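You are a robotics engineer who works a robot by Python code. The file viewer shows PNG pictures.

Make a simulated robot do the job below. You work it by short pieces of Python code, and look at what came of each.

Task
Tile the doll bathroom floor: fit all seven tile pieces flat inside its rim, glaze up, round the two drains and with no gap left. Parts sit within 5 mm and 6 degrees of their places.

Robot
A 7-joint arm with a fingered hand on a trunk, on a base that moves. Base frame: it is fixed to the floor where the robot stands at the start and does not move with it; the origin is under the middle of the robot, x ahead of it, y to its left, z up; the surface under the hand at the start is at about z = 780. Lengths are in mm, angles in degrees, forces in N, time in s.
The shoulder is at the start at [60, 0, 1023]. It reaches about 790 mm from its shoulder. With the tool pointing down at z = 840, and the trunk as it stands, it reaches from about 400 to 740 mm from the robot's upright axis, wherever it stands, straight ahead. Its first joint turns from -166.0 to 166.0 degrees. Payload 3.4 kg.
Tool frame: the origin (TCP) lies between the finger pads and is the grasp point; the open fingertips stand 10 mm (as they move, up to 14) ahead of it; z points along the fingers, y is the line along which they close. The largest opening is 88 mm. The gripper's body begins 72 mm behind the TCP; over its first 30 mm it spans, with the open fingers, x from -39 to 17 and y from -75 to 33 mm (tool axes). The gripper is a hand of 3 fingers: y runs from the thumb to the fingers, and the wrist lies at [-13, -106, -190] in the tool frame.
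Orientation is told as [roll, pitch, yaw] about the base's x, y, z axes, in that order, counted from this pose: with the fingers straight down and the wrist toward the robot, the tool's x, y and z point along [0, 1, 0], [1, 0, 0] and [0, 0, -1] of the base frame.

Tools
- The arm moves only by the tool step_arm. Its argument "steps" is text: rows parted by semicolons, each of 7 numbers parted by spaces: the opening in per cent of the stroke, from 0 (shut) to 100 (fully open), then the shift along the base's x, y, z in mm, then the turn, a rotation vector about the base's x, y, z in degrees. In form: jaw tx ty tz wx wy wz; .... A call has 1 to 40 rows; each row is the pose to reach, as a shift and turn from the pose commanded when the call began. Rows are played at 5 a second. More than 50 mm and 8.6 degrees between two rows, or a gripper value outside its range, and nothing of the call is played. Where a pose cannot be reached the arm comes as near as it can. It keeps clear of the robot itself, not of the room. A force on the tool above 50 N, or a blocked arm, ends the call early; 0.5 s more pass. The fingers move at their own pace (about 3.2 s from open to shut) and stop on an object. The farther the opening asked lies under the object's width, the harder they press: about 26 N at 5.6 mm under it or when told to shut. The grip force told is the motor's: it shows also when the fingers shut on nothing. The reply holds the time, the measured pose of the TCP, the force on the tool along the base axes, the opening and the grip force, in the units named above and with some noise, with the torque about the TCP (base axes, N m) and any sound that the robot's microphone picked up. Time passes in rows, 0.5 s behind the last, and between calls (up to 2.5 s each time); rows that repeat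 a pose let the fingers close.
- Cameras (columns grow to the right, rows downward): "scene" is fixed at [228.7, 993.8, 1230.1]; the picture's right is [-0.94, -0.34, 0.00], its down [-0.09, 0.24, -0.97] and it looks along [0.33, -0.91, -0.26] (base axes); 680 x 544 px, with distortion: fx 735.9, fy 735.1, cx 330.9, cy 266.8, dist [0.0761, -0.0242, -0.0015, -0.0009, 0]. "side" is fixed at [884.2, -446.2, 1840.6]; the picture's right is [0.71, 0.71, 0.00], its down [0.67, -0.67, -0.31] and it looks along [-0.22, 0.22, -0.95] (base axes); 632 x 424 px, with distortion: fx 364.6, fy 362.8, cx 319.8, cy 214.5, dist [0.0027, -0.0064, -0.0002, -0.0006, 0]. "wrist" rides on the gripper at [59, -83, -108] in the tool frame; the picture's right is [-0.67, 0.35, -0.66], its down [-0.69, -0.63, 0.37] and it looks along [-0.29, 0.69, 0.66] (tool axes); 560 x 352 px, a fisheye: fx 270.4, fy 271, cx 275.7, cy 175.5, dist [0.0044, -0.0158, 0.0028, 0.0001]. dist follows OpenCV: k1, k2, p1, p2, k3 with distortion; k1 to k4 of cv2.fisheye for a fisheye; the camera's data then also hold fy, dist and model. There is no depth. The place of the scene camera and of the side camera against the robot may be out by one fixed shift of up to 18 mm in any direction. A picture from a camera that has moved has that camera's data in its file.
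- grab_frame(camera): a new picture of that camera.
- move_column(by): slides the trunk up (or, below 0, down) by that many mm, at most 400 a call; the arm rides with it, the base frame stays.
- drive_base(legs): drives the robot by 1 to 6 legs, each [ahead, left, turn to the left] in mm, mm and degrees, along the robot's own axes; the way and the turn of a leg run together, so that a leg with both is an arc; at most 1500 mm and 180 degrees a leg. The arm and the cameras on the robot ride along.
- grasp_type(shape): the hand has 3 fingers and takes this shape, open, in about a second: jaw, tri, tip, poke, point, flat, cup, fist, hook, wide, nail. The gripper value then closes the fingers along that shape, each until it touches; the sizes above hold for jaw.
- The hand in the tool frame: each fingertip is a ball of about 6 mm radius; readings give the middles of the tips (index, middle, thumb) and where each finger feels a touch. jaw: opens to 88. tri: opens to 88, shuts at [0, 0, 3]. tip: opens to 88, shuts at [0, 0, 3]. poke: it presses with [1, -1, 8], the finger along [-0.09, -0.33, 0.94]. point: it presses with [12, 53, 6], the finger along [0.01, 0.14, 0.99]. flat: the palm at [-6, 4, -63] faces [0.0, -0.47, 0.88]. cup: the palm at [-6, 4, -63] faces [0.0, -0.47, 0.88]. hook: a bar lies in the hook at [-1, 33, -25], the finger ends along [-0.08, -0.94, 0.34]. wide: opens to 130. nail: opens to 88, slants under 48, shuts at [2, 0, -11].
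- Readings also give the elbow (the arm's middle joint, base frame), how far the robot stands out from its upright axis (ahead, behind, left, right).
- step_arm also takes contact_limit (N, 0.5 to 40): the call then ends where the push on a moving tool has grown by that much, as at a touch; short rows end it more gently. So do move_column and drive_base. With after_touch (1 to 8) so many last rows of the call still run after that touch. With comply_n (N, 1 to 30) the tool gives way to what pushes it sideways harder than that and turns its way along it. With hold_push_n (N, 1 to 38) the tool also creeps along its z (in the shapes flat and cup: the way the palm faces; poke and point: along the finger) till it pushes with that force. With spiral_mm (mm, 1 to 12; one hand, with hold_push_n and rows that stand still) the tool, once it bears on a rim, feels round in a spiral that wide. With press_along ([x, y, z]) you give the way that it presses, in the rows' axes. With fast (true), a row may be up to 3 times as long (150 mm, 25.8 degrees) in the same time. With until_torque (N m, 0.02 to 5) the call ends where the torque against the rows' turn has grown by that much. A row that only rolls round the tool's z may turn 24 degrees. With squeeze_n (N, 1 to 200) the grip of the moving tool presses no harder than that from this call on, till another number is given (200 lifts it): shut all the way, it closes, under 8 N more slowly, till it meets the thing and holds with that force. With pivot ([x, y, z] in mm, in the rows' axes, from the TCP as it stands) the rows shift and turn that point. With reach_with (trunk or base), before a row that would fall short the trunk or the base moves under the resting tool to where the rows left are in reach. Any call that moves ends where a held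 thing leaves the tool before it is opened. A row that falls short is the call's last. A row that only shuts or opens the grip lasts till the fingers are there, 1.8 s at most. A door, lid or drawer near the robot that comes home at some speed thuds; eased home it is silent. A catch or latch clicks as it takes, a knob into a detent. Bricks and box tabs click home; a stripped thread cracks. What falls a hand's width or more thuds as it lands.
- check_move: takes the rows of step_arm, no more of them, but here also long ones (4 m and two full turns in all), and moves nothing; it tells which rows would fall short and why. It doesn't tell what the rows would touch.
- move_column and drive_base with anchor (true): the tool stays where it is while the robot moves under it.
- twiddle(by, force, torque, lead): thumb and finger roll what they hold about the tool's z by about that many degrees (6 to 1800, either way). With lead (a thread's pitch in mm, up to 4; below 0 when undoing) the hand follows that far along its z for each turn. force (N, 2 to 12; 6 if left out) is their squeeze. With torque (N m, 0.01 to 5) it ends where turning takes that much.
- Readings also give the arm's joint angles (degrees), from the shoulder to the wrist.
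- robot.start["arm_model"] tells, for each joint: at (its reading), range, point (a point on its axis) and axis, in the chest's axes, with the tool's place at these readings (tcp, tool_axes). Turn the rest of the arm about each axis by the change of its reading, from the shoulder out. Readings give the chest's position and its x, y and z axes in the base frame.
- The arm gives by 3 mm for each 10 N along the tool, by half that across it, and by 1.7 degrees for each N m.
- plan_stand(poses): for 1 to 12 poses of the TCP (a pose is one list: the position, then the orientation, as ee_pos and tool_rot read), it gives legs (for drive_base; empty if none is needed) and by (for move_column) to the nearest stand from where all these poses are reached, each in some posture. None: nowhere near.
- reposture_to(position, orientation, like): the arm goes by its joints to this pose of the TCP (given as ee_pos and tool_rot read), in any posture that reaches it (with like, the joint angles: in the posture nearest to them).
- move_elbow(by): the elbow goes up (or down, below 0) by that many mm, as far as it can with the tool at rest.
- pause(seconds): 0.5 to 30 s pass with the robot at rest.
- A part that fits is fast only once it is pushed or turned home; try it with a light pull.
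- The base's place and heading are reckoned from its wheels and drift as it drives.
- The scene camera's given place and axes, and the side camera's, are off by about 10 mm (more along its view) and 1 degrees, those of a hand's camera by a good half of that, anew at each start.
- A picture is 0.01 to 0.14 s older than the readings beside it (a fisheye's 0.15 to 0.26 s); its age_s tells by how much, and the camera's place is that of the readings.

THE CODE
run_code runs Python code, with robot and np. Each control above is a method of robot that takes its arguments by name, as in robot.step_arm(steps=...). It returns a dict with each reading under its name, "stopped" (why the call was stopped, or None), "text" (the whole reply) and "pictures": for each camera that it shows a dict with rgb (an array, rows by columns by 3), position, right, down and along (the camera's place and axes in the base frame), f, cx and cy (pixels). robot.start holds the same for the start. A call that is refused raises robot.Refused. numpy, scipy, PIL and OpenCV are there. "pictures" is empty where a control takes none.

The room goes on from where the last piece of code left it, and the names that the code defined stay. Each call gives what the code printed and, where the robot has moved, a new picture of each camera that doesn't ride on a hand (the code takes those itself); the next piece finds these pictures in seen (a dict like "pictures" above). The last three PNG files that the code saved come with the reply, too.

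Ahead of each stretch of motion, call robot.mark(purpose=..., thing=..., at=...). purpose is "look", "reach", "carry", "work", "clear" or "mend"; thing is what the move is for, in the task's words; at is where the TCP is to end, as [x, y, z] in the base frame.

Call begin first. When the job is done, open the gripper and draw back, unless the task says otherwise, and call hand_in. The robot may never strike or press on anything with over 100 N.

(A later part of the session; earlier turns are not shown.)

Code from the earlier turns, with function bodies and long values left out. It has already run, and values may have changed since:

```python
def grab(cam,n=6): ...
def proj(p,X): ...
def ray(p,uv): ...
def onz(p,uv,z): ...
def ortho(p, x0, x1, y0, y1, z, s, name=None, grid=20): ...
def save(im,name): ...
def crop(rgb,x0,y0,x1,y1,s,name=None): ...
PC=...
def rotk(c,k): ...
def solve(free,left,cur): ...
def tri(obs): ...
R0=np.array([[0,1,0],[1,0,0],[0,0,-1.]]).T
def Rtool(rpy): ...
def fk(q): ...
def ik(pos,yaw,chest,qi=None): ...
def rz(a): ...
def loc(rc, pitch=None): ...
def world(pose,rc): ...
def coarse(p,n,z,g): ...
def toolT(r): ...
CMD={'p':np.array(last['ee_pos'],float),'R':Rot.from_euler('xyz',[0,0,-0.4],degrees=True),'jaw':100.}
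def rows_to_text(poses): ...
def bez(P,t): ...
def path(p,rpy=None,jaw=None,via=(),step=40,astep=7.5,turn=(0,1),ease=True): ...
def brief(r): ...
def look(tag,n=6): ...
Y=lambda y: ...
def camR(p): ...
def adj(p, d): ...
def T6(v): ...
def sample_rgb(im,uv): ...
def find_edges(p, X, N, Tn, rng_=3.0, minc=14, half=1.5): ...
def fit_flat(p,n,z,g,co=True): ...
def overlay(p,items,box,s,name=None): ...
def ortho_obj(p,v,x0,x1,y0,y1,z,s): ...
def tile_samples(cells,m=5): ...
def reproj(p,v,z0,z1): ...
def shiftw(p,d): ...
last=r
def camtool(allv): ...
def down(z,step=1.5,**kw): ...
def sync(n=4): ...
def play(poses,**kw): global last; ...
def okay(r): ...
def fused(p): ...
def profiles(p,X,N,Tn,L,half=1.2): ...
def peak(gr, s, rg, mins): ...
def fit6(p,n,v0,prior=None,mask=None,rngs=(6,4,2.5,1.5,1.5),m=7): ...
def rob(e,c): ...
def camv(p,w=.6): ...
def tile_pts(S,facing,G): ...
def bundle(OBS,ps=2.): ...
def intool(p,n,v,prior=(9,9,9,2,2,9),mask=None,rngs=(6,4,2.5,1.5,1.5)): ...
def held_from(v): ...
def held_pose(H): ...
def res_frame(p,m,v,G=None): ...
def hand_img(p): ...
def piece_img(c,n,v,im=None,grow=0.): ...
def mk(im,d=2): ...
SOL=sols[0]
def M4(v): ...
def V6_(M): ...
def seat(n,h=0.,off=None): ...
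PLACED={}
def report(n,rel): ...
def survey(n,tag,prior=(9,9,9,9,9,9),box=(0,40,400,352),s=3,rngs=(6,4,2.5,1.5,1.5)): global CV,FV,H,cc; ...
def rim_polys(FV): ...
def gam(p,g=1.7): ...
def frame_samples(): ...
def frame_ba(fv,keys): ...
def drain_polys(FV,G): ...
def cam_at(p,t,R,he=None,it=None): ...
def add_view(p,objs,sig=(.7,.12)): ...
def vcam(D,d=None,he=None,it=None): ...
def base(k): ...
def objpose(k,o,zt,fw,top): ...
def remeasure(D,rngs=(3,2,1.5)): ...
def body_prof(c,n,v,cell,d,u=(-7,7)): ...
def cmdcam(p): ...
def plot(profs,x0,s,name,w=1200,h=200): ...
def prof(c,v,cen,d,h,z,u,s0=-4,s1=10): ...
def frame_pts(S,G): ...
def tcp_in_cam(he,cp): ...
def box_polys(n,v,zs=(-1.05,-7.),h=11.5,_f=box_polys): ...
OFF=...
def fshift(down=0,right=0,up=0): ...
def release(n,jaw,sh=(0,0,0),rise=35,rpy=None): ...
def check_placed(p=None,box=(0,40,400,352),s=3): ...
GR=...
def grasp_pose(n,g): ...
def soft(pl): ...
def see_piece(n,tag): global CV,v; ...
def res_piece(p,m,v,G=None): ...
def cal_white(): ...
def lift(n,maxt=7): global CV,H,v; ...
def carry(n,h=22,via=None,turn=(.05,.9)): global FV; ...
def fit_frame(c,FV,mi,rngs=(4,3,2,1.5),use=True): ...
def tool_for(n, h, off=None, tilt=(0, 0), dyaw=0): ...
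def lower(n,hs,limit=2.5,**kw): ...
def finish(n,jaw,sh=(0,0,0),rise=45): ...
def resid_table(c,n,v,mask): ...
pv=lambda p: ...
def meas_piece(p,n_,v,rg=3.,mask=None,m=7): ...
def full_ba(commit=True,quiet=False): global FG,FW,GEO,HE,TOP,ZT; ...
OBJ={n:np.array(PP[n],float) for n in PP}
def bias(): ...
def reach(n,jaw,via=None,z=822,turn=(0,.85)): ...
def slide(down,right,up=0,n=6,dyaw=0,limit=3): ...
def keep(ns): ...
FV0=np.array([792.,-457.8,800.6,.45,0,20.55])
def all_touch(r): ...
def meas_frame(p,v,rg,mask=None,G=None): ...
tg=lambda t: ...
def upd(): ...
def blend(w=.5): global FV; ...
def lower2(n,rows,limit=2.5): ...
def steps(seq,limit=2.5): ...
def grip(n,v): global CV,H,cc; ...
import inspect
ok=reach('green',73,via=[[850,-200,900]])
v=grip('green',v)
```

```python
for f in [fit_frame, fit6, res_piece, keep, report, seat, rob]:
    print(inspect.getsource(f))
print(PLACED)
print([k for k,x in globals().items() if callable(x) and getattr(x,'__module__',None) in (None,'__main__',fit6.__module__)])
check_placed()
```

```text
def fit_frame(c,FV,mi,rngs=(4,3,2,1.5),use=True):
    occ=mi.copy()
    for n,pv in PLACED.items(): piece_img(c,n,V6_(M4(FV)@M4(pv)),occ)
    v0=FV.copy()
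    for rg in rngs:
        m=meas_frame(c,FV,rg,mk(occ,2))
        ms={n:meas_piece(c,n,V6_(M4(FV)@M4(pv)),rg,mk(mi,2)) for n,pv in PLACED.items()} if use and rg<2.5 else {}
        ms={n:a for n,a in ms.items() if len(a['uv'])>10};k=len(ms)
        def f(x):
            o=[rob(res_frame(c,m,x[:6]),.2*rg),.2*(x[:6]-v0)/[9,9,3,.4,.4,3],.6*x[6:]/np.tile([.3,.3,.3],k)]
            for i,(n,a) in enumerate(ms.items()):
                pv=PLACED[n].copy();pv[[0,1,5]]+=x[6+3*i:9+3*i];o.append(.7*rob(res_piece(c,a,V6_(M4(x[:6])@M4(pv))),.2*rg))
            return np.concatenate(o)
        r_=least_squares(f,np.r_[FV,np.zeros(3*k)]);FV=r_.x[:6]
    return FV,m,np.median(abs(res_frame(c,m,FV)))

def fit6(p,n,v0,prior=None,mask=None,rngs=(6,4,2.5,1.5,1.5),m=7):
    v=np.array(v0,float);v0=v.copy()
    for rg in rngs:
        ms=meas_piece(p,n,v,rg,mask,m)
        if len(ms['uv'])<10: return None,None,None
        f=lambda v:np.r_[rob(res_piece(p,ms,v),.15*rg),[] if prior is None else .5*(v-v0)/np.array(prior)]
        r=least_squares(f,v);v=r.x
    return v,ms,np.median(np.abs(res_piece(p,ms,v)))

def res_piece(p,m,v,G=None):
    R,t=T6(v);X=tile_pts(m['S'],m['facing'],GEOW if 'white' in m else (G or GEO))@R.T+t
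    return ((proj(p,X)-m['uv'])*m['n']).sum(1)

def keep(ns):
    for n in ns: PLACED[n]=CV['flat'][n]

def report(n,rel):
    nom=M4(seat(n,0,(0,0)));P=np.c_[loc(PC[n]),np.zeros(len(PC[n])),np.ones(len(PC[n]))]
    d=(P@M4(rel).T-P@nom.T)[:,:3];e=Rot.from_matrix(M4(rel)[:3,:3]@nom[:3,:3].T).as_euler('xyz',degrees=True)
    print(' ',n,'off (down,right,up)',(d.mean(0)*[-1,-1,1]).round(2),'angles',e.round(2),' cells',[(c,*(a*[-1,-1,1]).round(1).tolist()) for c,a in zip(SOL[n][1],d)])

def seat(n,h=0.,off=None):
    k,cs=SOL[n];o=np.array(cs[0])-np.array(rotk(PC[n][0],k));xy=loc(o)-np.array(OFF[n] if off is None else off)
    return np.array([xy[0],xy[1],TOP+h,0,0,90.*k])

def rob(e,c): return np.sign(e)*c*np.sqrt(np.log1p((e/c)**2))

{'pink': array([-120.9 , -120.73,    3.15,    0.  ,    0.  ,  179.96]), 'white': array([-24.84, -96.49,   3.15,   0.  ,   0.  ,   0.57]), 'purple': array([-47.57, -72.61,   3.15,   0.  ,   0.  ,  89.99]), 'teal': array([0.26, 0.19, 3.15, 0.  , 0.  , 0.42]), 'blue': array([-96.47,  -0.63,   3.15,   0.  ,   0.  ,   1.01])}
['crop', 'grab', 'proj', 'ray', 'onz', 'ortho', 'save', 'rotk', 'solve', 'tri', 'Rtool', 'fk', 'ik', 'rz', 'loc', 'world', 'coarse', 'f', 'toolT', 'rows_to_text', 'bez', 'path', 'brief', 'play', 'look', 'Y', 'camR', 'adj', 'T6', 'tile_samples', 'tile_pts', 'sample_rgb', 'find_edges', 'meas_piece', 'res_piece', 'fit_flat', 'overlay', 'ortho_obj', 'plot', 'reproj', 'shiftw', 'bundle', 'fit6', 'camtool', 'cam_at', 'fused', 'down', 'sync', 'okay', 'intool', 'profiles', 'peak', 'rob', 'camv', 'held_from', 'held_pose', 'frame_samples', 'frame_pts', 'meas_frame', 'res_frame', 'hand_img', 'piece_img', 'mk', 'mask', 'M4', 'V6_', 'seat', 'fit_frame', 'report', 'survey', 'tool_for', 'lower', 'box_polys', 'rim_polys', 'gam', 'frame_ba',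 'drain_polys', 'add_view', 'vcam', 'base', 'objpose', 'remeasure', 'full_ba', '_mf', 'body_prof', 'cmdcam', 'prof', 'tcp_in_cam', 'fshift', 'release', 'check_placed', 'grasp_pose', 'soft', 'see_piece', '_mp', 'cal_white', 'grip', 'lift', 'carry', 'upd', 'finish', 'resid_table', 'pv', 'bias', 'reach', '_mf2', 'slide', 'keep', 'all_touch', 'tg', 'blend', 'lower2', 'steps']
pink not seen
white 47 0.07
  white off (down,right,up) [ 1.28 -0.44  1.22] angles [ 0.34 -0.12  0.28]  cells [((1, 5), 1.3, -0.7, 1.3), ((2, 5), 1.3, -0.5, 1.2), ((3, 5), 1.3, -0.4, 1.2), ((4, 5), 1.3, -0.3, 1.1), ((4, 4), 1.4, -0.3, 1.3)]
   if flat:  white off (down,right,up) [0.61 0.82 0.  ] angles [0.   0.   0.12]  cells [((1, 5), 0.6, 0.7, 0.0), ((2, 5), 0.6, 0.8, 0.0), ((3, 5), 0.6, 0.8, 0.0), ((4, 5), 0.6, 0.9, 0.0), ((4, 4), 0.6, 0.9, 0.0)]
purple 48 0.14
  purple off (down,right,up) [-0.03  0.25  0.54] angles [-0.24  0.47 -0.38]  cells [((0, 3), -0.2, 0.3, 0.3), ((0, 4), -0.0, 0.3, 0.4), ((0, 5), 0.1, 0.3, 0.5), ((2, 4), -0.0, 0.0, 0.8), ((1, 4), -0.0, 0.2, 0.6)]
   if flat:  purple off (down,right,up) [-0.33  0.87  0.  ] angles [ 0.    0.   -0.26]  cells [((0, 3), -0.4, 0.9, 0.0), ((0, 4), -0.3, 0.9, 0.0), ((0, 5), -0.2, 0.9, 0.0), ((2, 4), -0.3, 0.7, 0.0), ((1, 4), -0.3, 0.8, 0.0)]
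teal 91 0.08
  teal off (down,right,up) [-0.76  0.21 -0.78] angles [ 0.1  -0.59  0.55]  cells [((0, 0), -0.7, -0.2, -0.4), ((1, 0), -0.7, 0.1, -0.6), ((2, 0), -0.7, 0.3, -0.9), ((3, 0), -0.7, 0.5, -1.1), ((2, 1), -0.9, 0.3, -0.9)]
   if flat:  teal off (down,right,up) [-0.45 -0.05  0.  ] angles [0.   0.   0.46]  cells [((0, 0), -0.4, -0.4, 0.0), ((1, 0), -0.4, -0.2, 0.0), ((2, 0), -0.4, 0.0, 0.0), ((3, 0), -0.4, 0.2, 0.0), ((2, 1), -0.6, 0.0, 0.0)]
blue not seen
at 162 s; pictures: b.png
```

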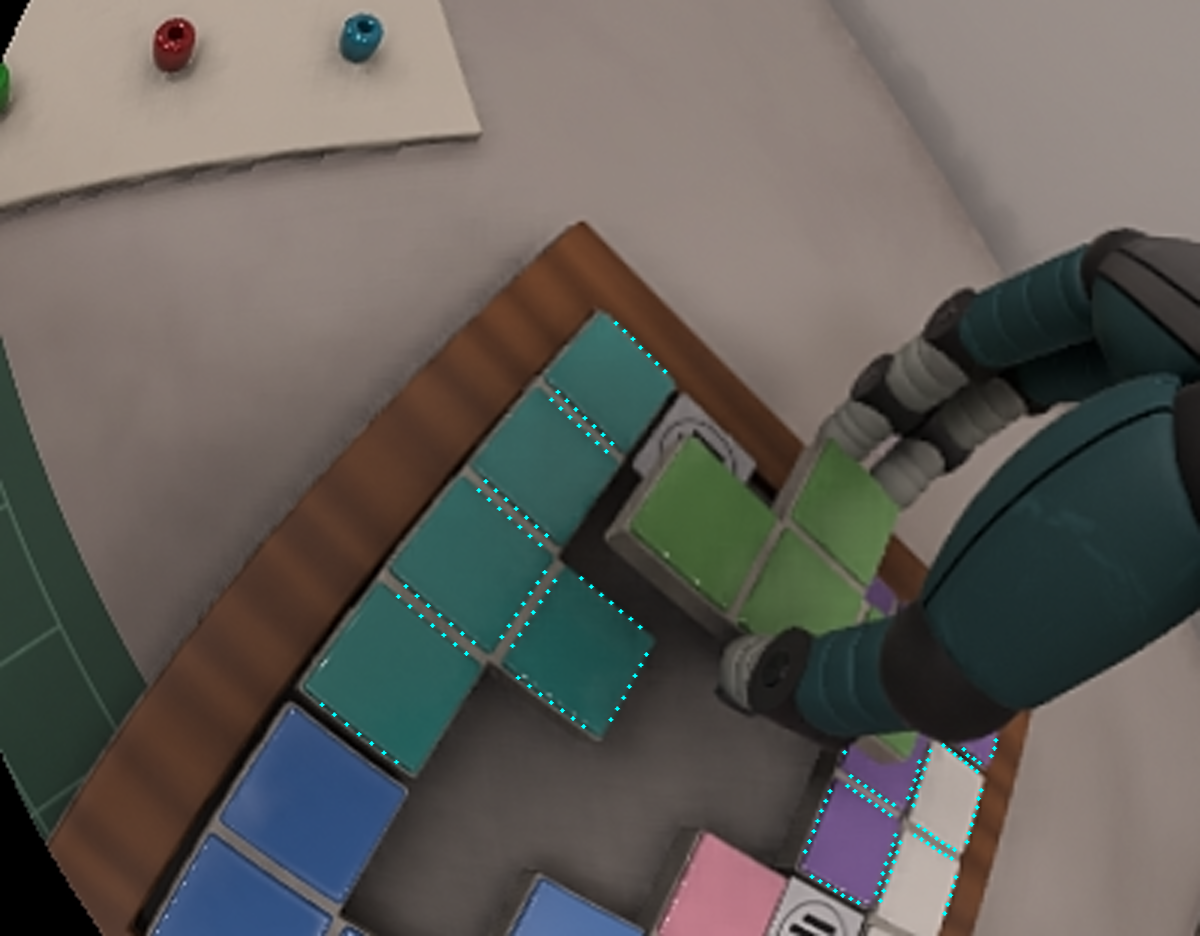

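```python
OFF['green']=(-.3,.3)
blend();r=lower('green',[18,14.5,12,10.8,10.2,10,10]);survey('green','green_10');print(CMD['p'],CMD['R'].as_euler('xyz',degrees=True),tool_for('green',10))
```

```text
blend [-0.2  -0.    0.17]
t 163.4 pos [797.6, -503.9, 813.7] rot [-0.9, 0.5, 20.7] F [-0.3, -1.4, -0.1] w 40.3 gf 14.7 
  tips [[5.2, 26.3, 3.0], [-9.2, 25.6, 2.5], [0.5, -27.4, 3.4]] q [86.1, 86.7, 67.4, 77.4, -53.0, 39.9, -49.6] trunk [-585.0, 5.0] stop None
  > touch: [[5.0, 21.6, 2.7], [-9.1, 22.7, 3.4], [0.8, -25.2, 2.9]]
  > joints allow a turn about the tool's z of: [20.0, -50.0]
held [ 818.36 -525.55  812.72   -0.14    0.22  -69.24] 0.07 76
frame [ 791.64 -459.04  800.98    0.42   -0.01   20.75] 0.05 44
  green off (down,right,up) [-1.42 -0.42  9.07] angles [-0.2   0.14  0.01]  cells [((1, 3), -1.4, -0.4, 9.2), ((1, 2), -1.4, -0.4, 9.1), ((1, 1), -1.4, -0.4, 9.0), ((0, 2), -1.4, -0.4, 9.0)]
[ 798.07 -504.75  814.65] [-0.88  0.42 20.99] (array([ 797.28, -505.83,  815.59]), array([-0.68,  0.28, 20.98]))
at 163 s; pictures: scene, side, a.png
```

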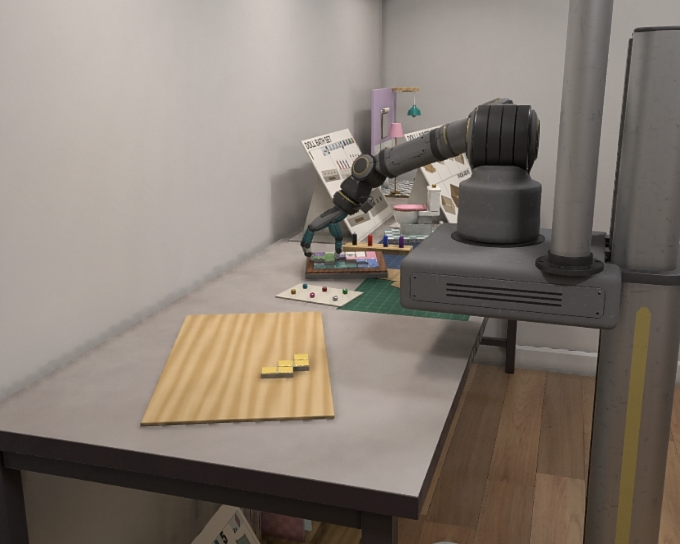

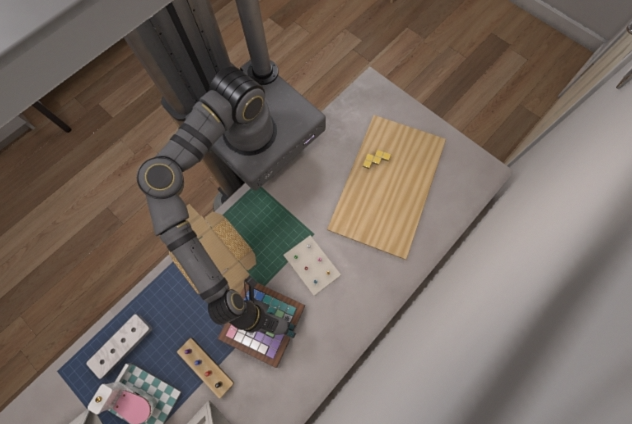

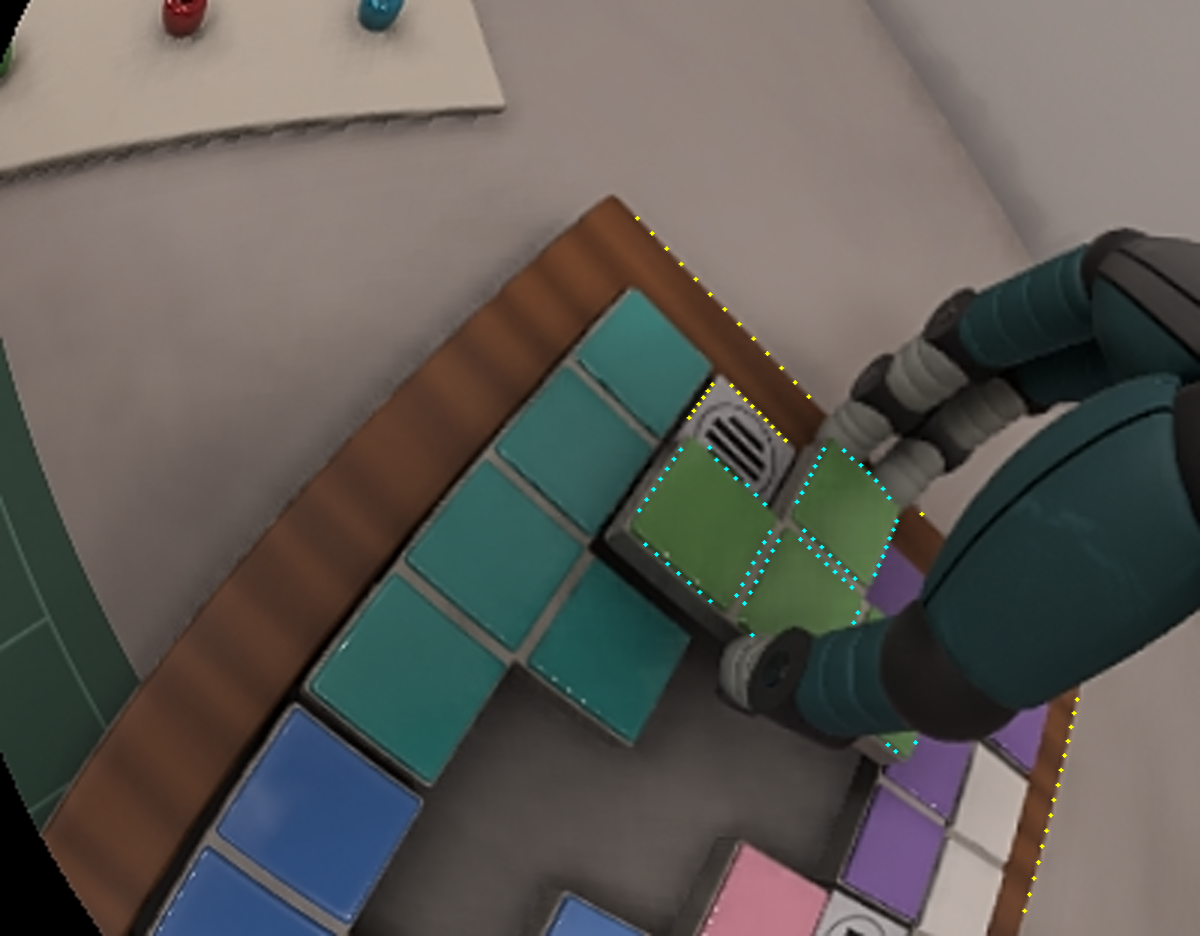

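```python
r=steps([(.6,.4,-.3),(.85,.6,-.7),(.85,.6,-1.3),(.85,.6,-2.1),(.85,.6,-3.0),(.85,.6,-3.9),(.85,.6,-4.6)]);survey('green','green_4')
```

```text
t 165.5 pos [797.5, -504.9, 810.6] rot [-0.9, 0.5, 20.7] F [-0.2, -0.6, 0.2] w 40.2 gf 14.5 
  tips [[5.2, 26.3, 3.0], [-9.2, 25.6, 2.5], [0.2, -28.1, 3.6]] q [86.1, 87.2, 67.1, 77.1, -53.0, 39.7, -50.1] trunk [-585.0, 5.0] stop None
  > touch: [[4.6, 23.3, 3.7], [-9.2, 22.7, 2.4], [0.0, -24.9, 3.8]]
  > joints allow a turn about the tool's z of: [20.0, -40.0]
held [ 817.47 -526.57  808.59   -0.15   -0.09  -69.51] 0.06 76
frame [ 791.68 -458.61  800.47    0.4     0.03   20.8 ] 0.08 68
  green off (down,right,up) [-0.1   0.53  5.31] angles [-0.49  0.12 -0.31]  cells [((1, 3), 0.0, 0.5, 5.5), ((1, 2), -0.1, 0.5, 5.3), ((1, 1), -0.2, 0.5, 5.1), ((0, 2), -0.1, 0.6, 5.3)]
at 166 s; pictures: scene, side, a.png
```

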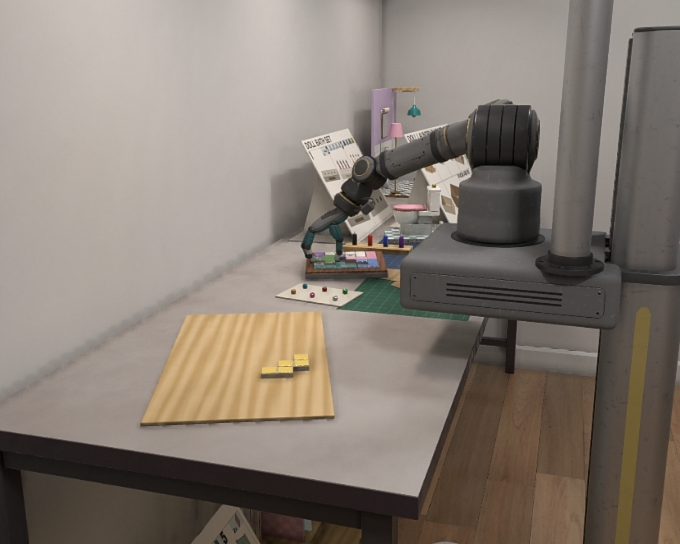

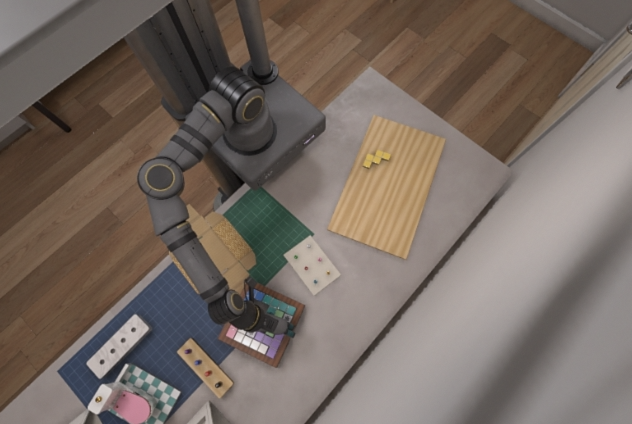

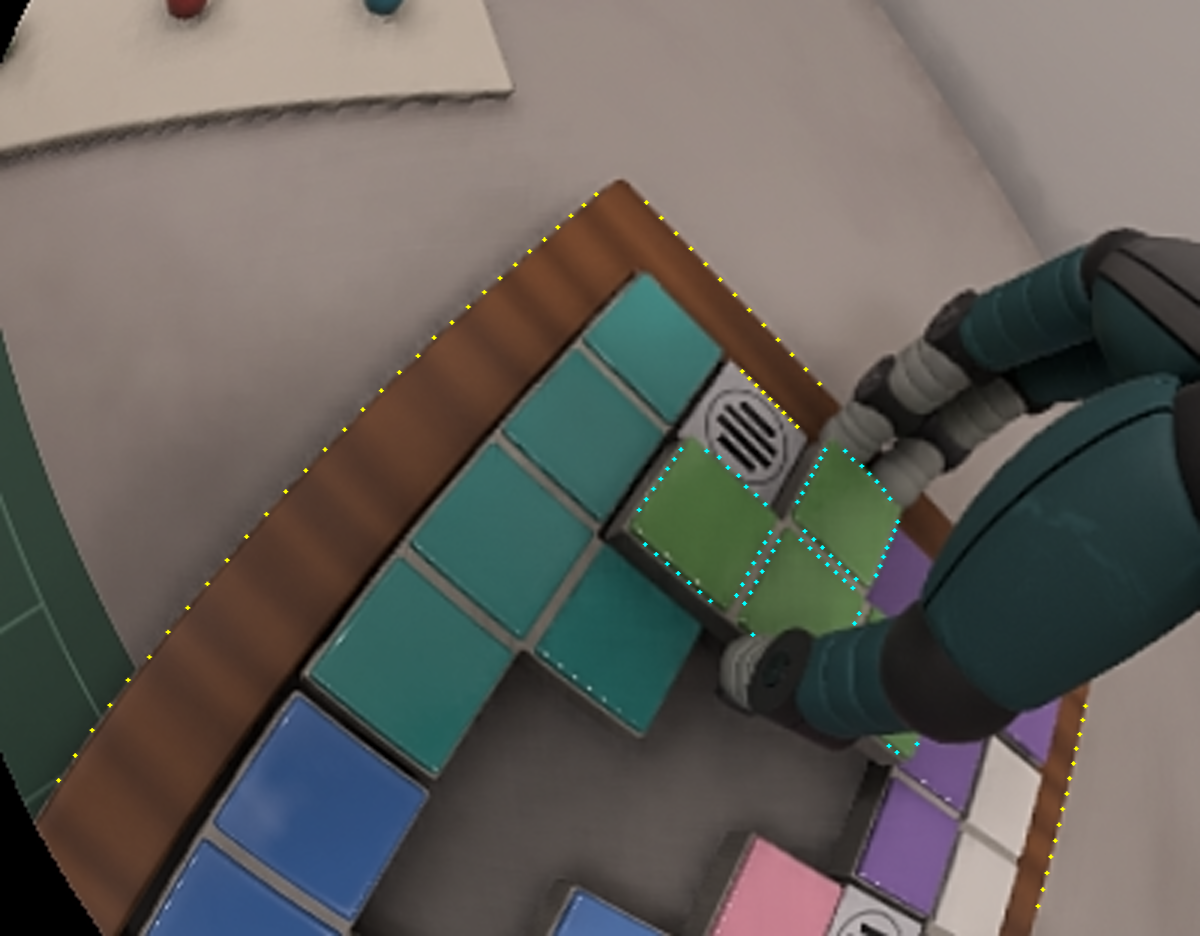

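```python
r=steps([(0,0,-.6),(0,0,-1.2),(0,0,-1.7)],limit=2.0);survey('green','green_3')
```

```text
t 167.0 pos [796.6, -504.8, 808.6] rot [-0.9, 0.4, 20.7] F [1.1, 0.4, 0.9] w 40.2 gf 14.0 
  tips [[5.2, 26.3, 3.0], [-9.2, 25.6, 2.5], [0.2, -28.1, 3.6]] q [86.2, 87.3, 67.1, 77.0, -52.9, 39.7, -50.4] trunk [-585.0, 5.0] stop stopped in row 3: the force on the tool changed by as much as was asked; the commanded pose now lies on the row's line, as far along as the tool got
  > touch: [[4.8, 23.3, 3.5], [-8.4, 22.0, 3.3], [0.2, -24.5, 3.2]]
  > joints allow a turn about the tool's z of: [170.0, -40.0]
  > stopped in row 3: the force on the tool changed by as much as was asked; the commanded pose now lies on the row's line, as far along as the tool got
  sync [ 797.77 -505.48  809.45] [0.36 0.4  0.53]
held [ 817.77 -526.44  808.     -0.25   -0.08  -69.46] 0.06 76
frame [ 792.87 -458.39  799.9     0.02    0.46   20.81] 0.11 68
  green off (down,right,up) [0.85 0.37 4.86] angles [-0.1  -0.21 -0.26]  cells [((1, 3), 1.0, 0.3, 4.9), ((1, 2), 0.8, 0.3, 4.8), ((1, 1), 0.7, 0.3, 4.8), ((0, 2), 0.8, 0.5, 4.9)]
at 167 s; pictures: scene, side, a.png
```

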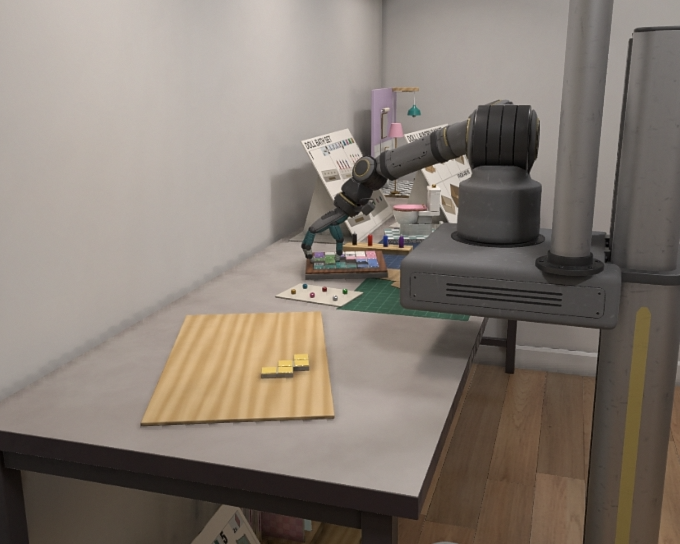

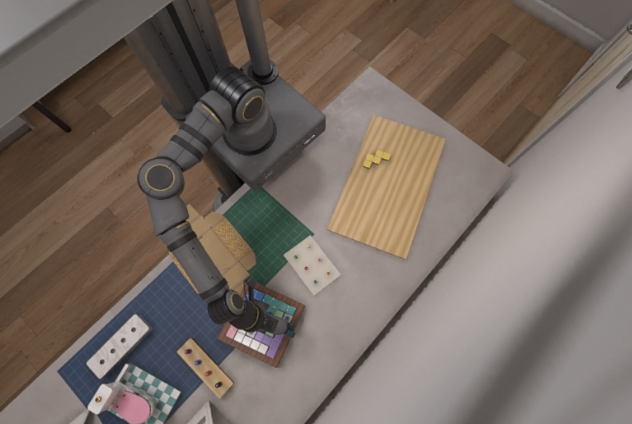

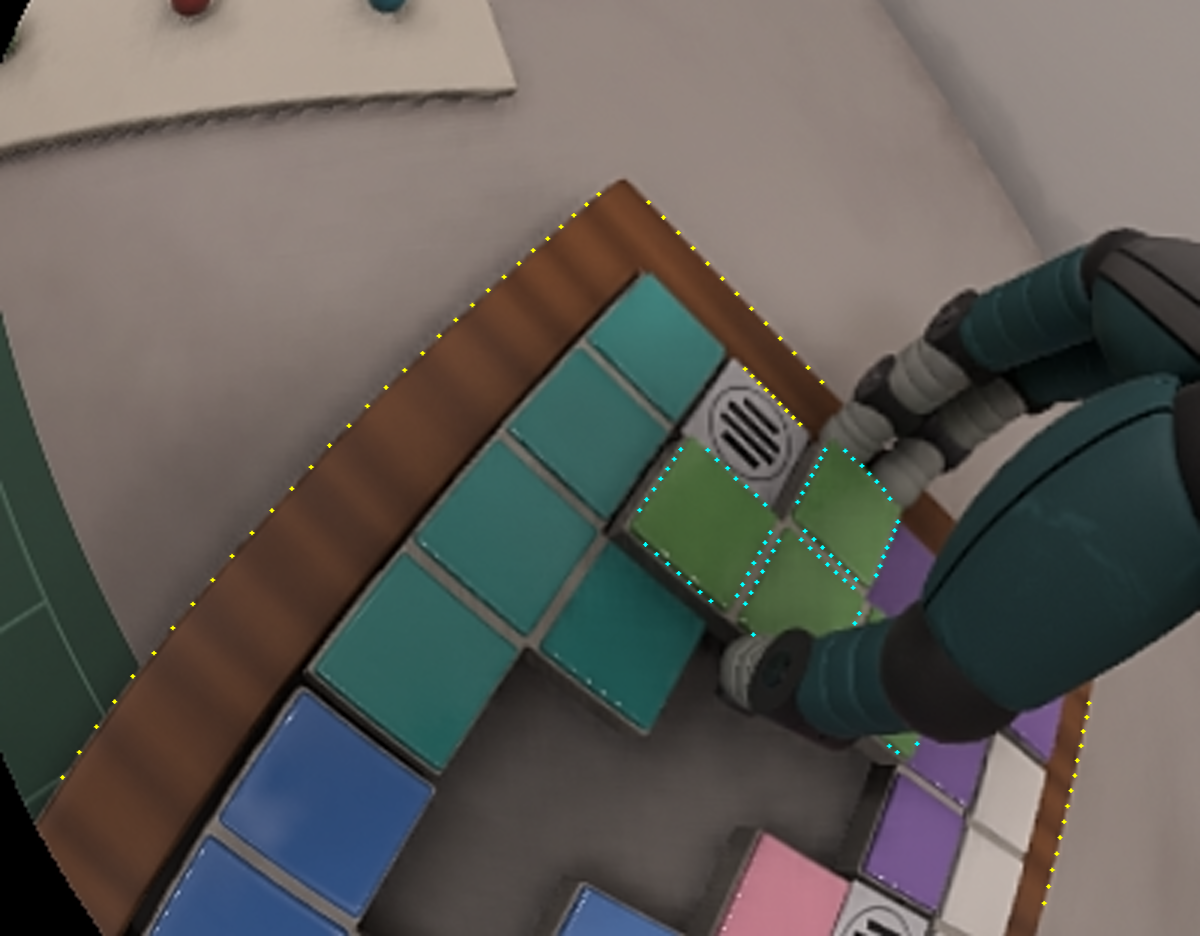

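```python
finish('green',65,sh=(-.8,0,.2))
```

```text
t 169.7 pos [798.2, -504.6, 853.8] rot [-0.4, 0.0, 20.7] F [0.3, -0.4, -0.1] w 58.1 gf 0.1 
  tips [[5.1, 35.3, 3.8], [-9.7, 33.8, 2.9], [0.1, -36.4, 2.5]] q [87.5, 82.2, 69.7, 79.3, -50.1, 42.7, -48.5] trunk [-585.0, 5.0] stop None
  > joints allow a turn about the tool's z of: [170.0, -50.0]
frame [ 791.43 -457.69  802.44    0.92   -0.38   20.89] 0.1 47
pink not seen
white 47 0.08
  white off (down,right,up) [0.9  0.15 1.15] angles [ 0.2  -0.03  0.76]  cells [((1, 5), 0.8, -0.4, 1.2), ((2, 5), 0.8, -0.1, 1.1), ((3, 5), 0.8, 0.2, 1.1), ((4, 5), 0.8, 0.5, 1.1), ((4, 4), 1.2, 0.5, 1.2)]
   if flat:  white off (down,right,up) [0.43 1.11 0.  ] angles [0.   0.   0.71]  cells [((1, 5), 0.4, 0.6, 0.0), ((2, 5), 0.4, 0.9, 0.0), ((3, 5), 0.4, 1.2, 0.0), ((4, 5), 0.4, 1.5, 0.0), ((4, 4), 0.7, 1.5, 0.0)]
purple 65 0.11
  purple off (down,right,up) [-0.15 -0.39  1.06] angles [-0.25  0.37  0.16]  cells [((0, 3), -0.1, -0.4, 0.9), ((0, 4), -0.1, -0.4, 1.0), ((0, 5), -0.2, -0.4, 1.1), ((2, 4), -0.1, -0.3, 1.3), ((1, 4), -0.1, -0.4, 1.1)]
   if flat:  purple off (down,right,up) [-0.58  0.44  0.  ] angles [0.   0.   0.26]  cells [((0, 3), -0.5, 0.4, 0.0), ((0, 4), -0.6, 0.4, 0.0), ((0, 5), -0.7, 0.4, 0.0), ((2, 4), -0.6, 0.6, 0.0), ((1, 4), -0.6, 0.5, 0.0)]
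teal 84 0.14
  teal off (down,right,up) [-0.44  0.63 -1.59] angles [ 0.35 -0.95 -0.19]  cells [((0, 0), -0.4, 0.8, -0.9), ((1, 0), -0.4, 0.7, -1.3), ((2, 0), -0.5, 0.6, -1.7), ((3, 0), -0.5, 0.5, -2.1), ((2, 1), -0.4, 0.6, -1.9)]
   if flat:  teal off (down,right,up) [0.08 0.08 0.  ] angles [ 0.    0.   -0.33]  cells [((0, 0), 0.1, 0.3, 0.0), ((1, 0), 0.1, 0.2, 0.0), ((2, 0), 0.1, 0.0, 0.0), ((3, 0), 0.1, -0.1, 0.0), ((2, 1), 0.2, 0.0, 0.0)]
blue not seen
green 91 0.11
  green off (down,right,up) [0.54 0.25 0.11] angles [0.71 0.26 0.23]  cells [((1, 3), 0.4, 0.3, -0.2), ((1, 2), 0.5, 0.3, 0.1), ((1, 1), 0.6, 0.3, 0.4), ((0, 2), 0.5, 0.2, 0.0)]
   if flat:  green off (down,right,up) [0.47 0.3  0.  ] angles [0.   0.   0.07]  cells [((1, 3), 0.4, 0.3, 0.0), ((1, 2), 0.5, 0.3, 0.0), ((1, 1), 0.5, 0.3, 0.0), ((0, 2), 0.5, 0.3, 0.0)]
at 170 s; pictures: scene, side, a.png, b.png
```

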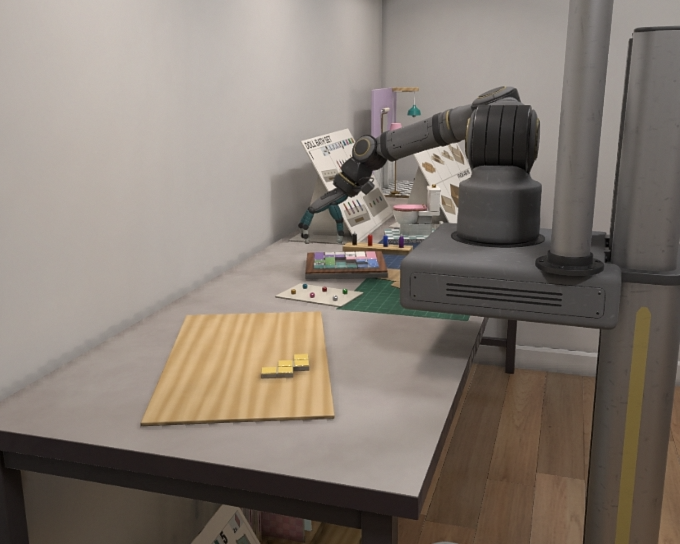

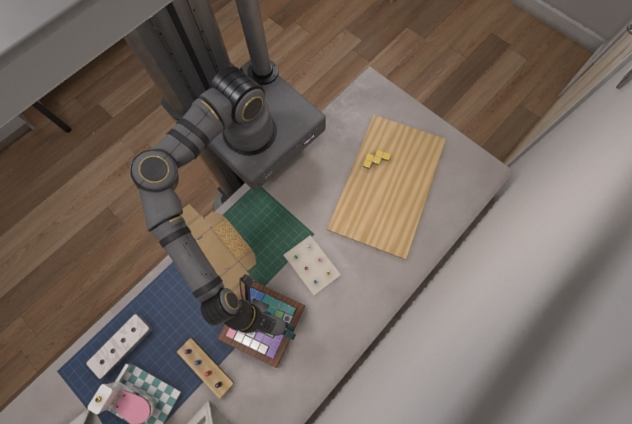

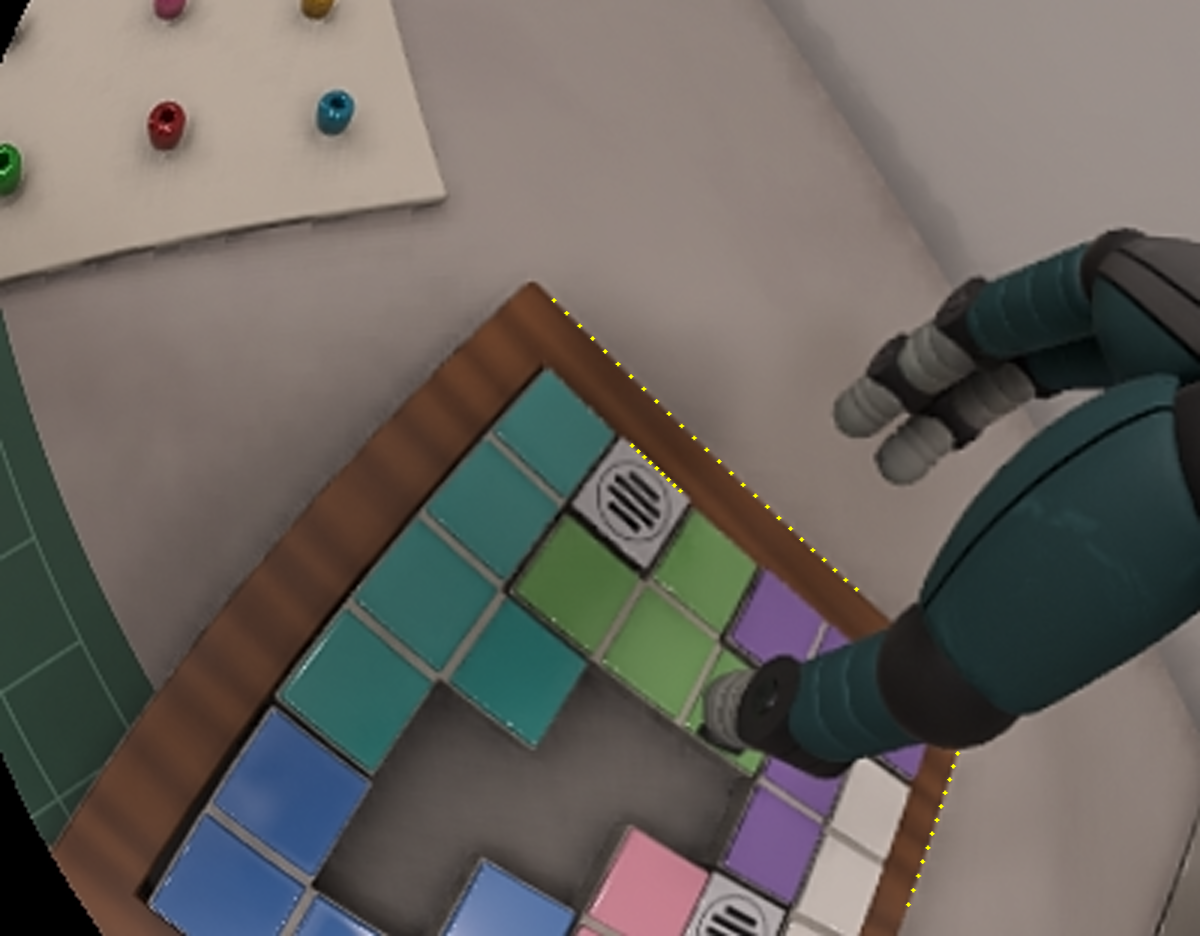

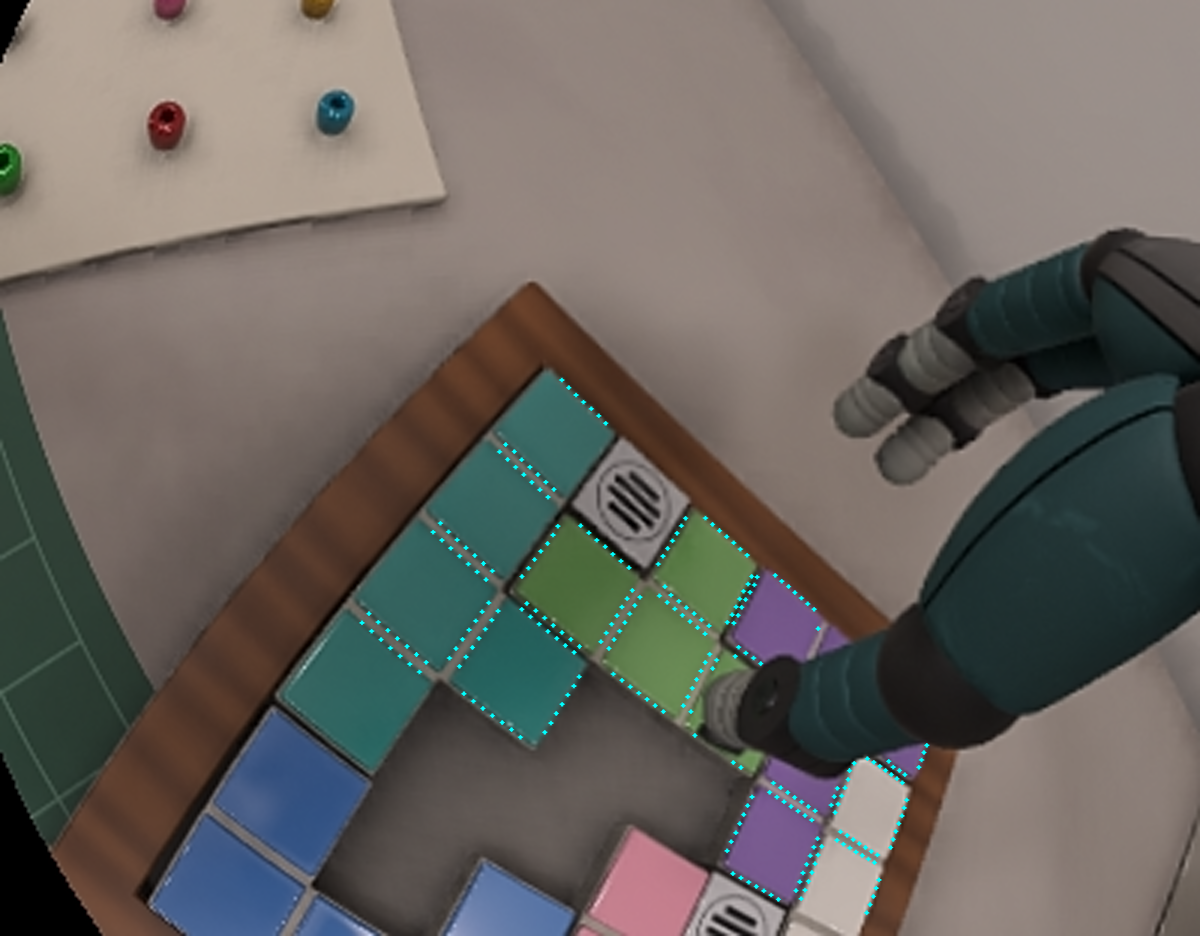

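```python
keep(['green','teal']);GR['yellow']=((1+2.2/24,.5),90,47)
print(PC['yellow'],SOL['yellow']);xy,yaw=grasp_pose('yellow',OBJ['yellow']);print(xy,yaw)
for uv in [(326,116),(325,140),(256,186),(285,78)]:
    print(uv,[onz(seen['side'],uv,z).round() if onz.__code__.co_argcount==3 else onz(seen['side'],*uv,z).round() for z in (850,900,950)])
a=CMD['p'];pl=soft(path([*xy,822],[0,0,yaw],jaw=73,via=[[a[0],a[1]+30,885],[800,-200,900],[xy[0],xy[1]-10,890]],turn=(0,.85)))
print(robot.check_move(steps=rows_to_text(pl+[(73,[*xy,790],pl[-1][2])]))['text'])
for j,p,R in pl[::2]: 
    Rm=R.as_matrix()@R0;print(np.round(p),R.as_euler('xyz',degrees=True).round(),'cam',(p+Rm@[59,-83,-108]).round(),'wrist',(p+Rm@[-13,-106,-190]).round())
crop(seen['side']['rgb'],190,50,460,270,4,'a.png')
```

```text
[(0, 0), (1, 0), (1, 1), (2, 1), (2, 2)] (3, [(2, 3), (2, 2), (3, 2), (3, 1), (4, 1)])
[644.41  65.17] 113.11328924485528
(326, 116) [array([[440.,  27., 850.]]), array([[462.,   4., 900.]]), array([[485., -20., 950.]])]
(325, 140) [array([[498., -35., 850.]]), array([[517., -56., 900.]]), array([[537., -77., 950.]])]
(256, 186) [array([[ 462., -287.,  850.]]), array([[ 483., -295.,  900.]]), array([[ 504., -303.,  950.]])]
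(285, 78) [array([[245.,  35., 850.]]), array([[277.,  11., 900.]]), array([[309., -13., 950.]])]
every row is in reach
fingertips at the last pose, as now bent (base frame): [[626.0, 96.0, 787.0], [640.0, 100.0, 787.0], [659.0, 32.0, 787.0]]
[ 798. -495.  861.] [ 0.  0. 23.] cam [ 699. -474.  969.] wrist [ 706. -549. 1051.]
[ 795. -436.  874.] [ 0.  0. 34.] cam [ 693. -433.  982.] wrist [ 714. -506. 1064.]
[ 785. -358.  882.] [ 0.  0. 48.] cam [ 685. -380.  990.] wrist [ 723. -445. 1072.]
[ 770. -281.  886.] [ 0.  0. 61.] cam [ 678. -326.  994.] wrist [ 731. -380. 1076.]
[ 750. -205.  886.] [ 0.  0. 75.] cam [ 672. -270.  994.] wrist [ 736. -310. 1076.]
[ 726. -129.  883.] [ 0.  0. 89.] cam [ 666. -212.  991.] wrist [ 738. -236. 1073.]
[699. -56. 876.] [  0.   0. 103.] cam [ 660. -150.  984.] wrist [ 736. -156. 1066.]
[668.  15. 861.] [  0.   0. 113.] cam [646. -85. 969.] wrist [ 722.  -77. 1051.]
[646.  61. 832.] [  0.   0. 113.] cam [624. -38. 940.] wrist [ 699.  -31. 1022.]
[644.  65. 822.] [  0.   0. 113.] cam [623. -34. 930.] wrist [ 698.  -27. 1012.]
at 170 s; pictures: scene, side, a.png
```

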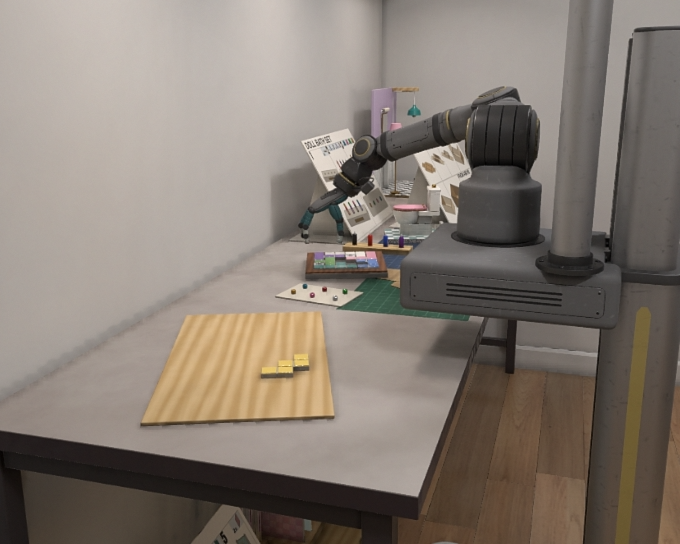

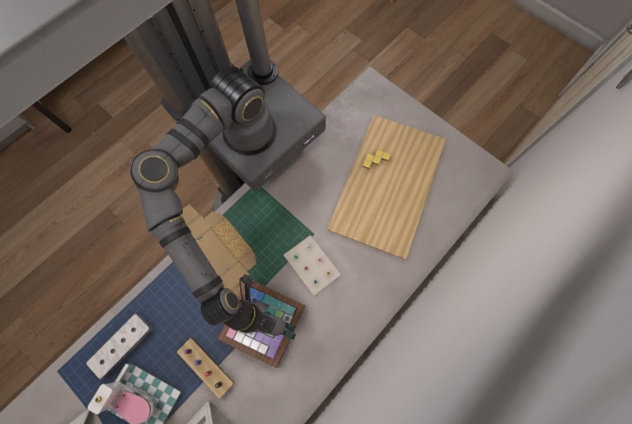

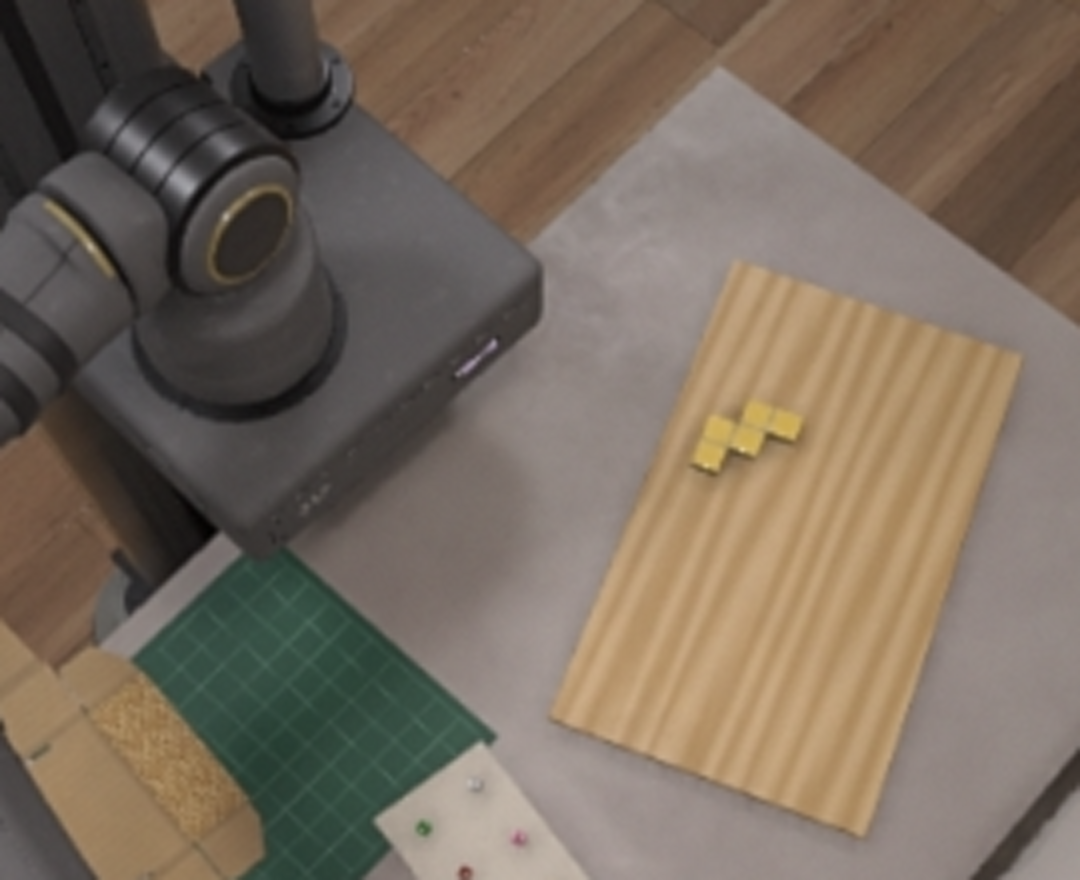

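```python
ok=reach('yellow',73,via=[[800,-200,900]]);print(ok,v)
```

```text
[644.41  65.17] 113.11328924485528 20 every row is in reach
fingertips at the last pose, as now bent (base frame): [[626.0, 96.0, 787.0], [640.0, 100.0, 787.0], [659.0, 32.0, 787.0]]
t 174.4 pos [643.7, 65.6, 821.9] rot [-0.2, -0.2, 112.9] F [0.9, -0.1, 0.8] w 64.3 gf 0.0 
  tips [[5.4, 37.4, 3.6], [-9.9, 36.8, 2.4], [0.0, -37.9, 2.6]] q [30.7, 83.9, 69.1, 112.8, -62.6, 39.5, -50.3] trunk [-585.0, 5.0] stop None
  > joints allow a turn about the tool's z of: [20.0, -150.0]
yellow pose [663.23  86.84 794.27   0.03   0.04  23.39] err 0.1 123 
 tips in piece frame [[-31.1, 25.0, 24.1], [-15.8, 24.4, 25.3], [-26.1, -50.3, 25.1]]
True [663.23  86.84 794.27   0.03   0.04  23.39]
at 174 s; pictures: scene, side, a.png
```

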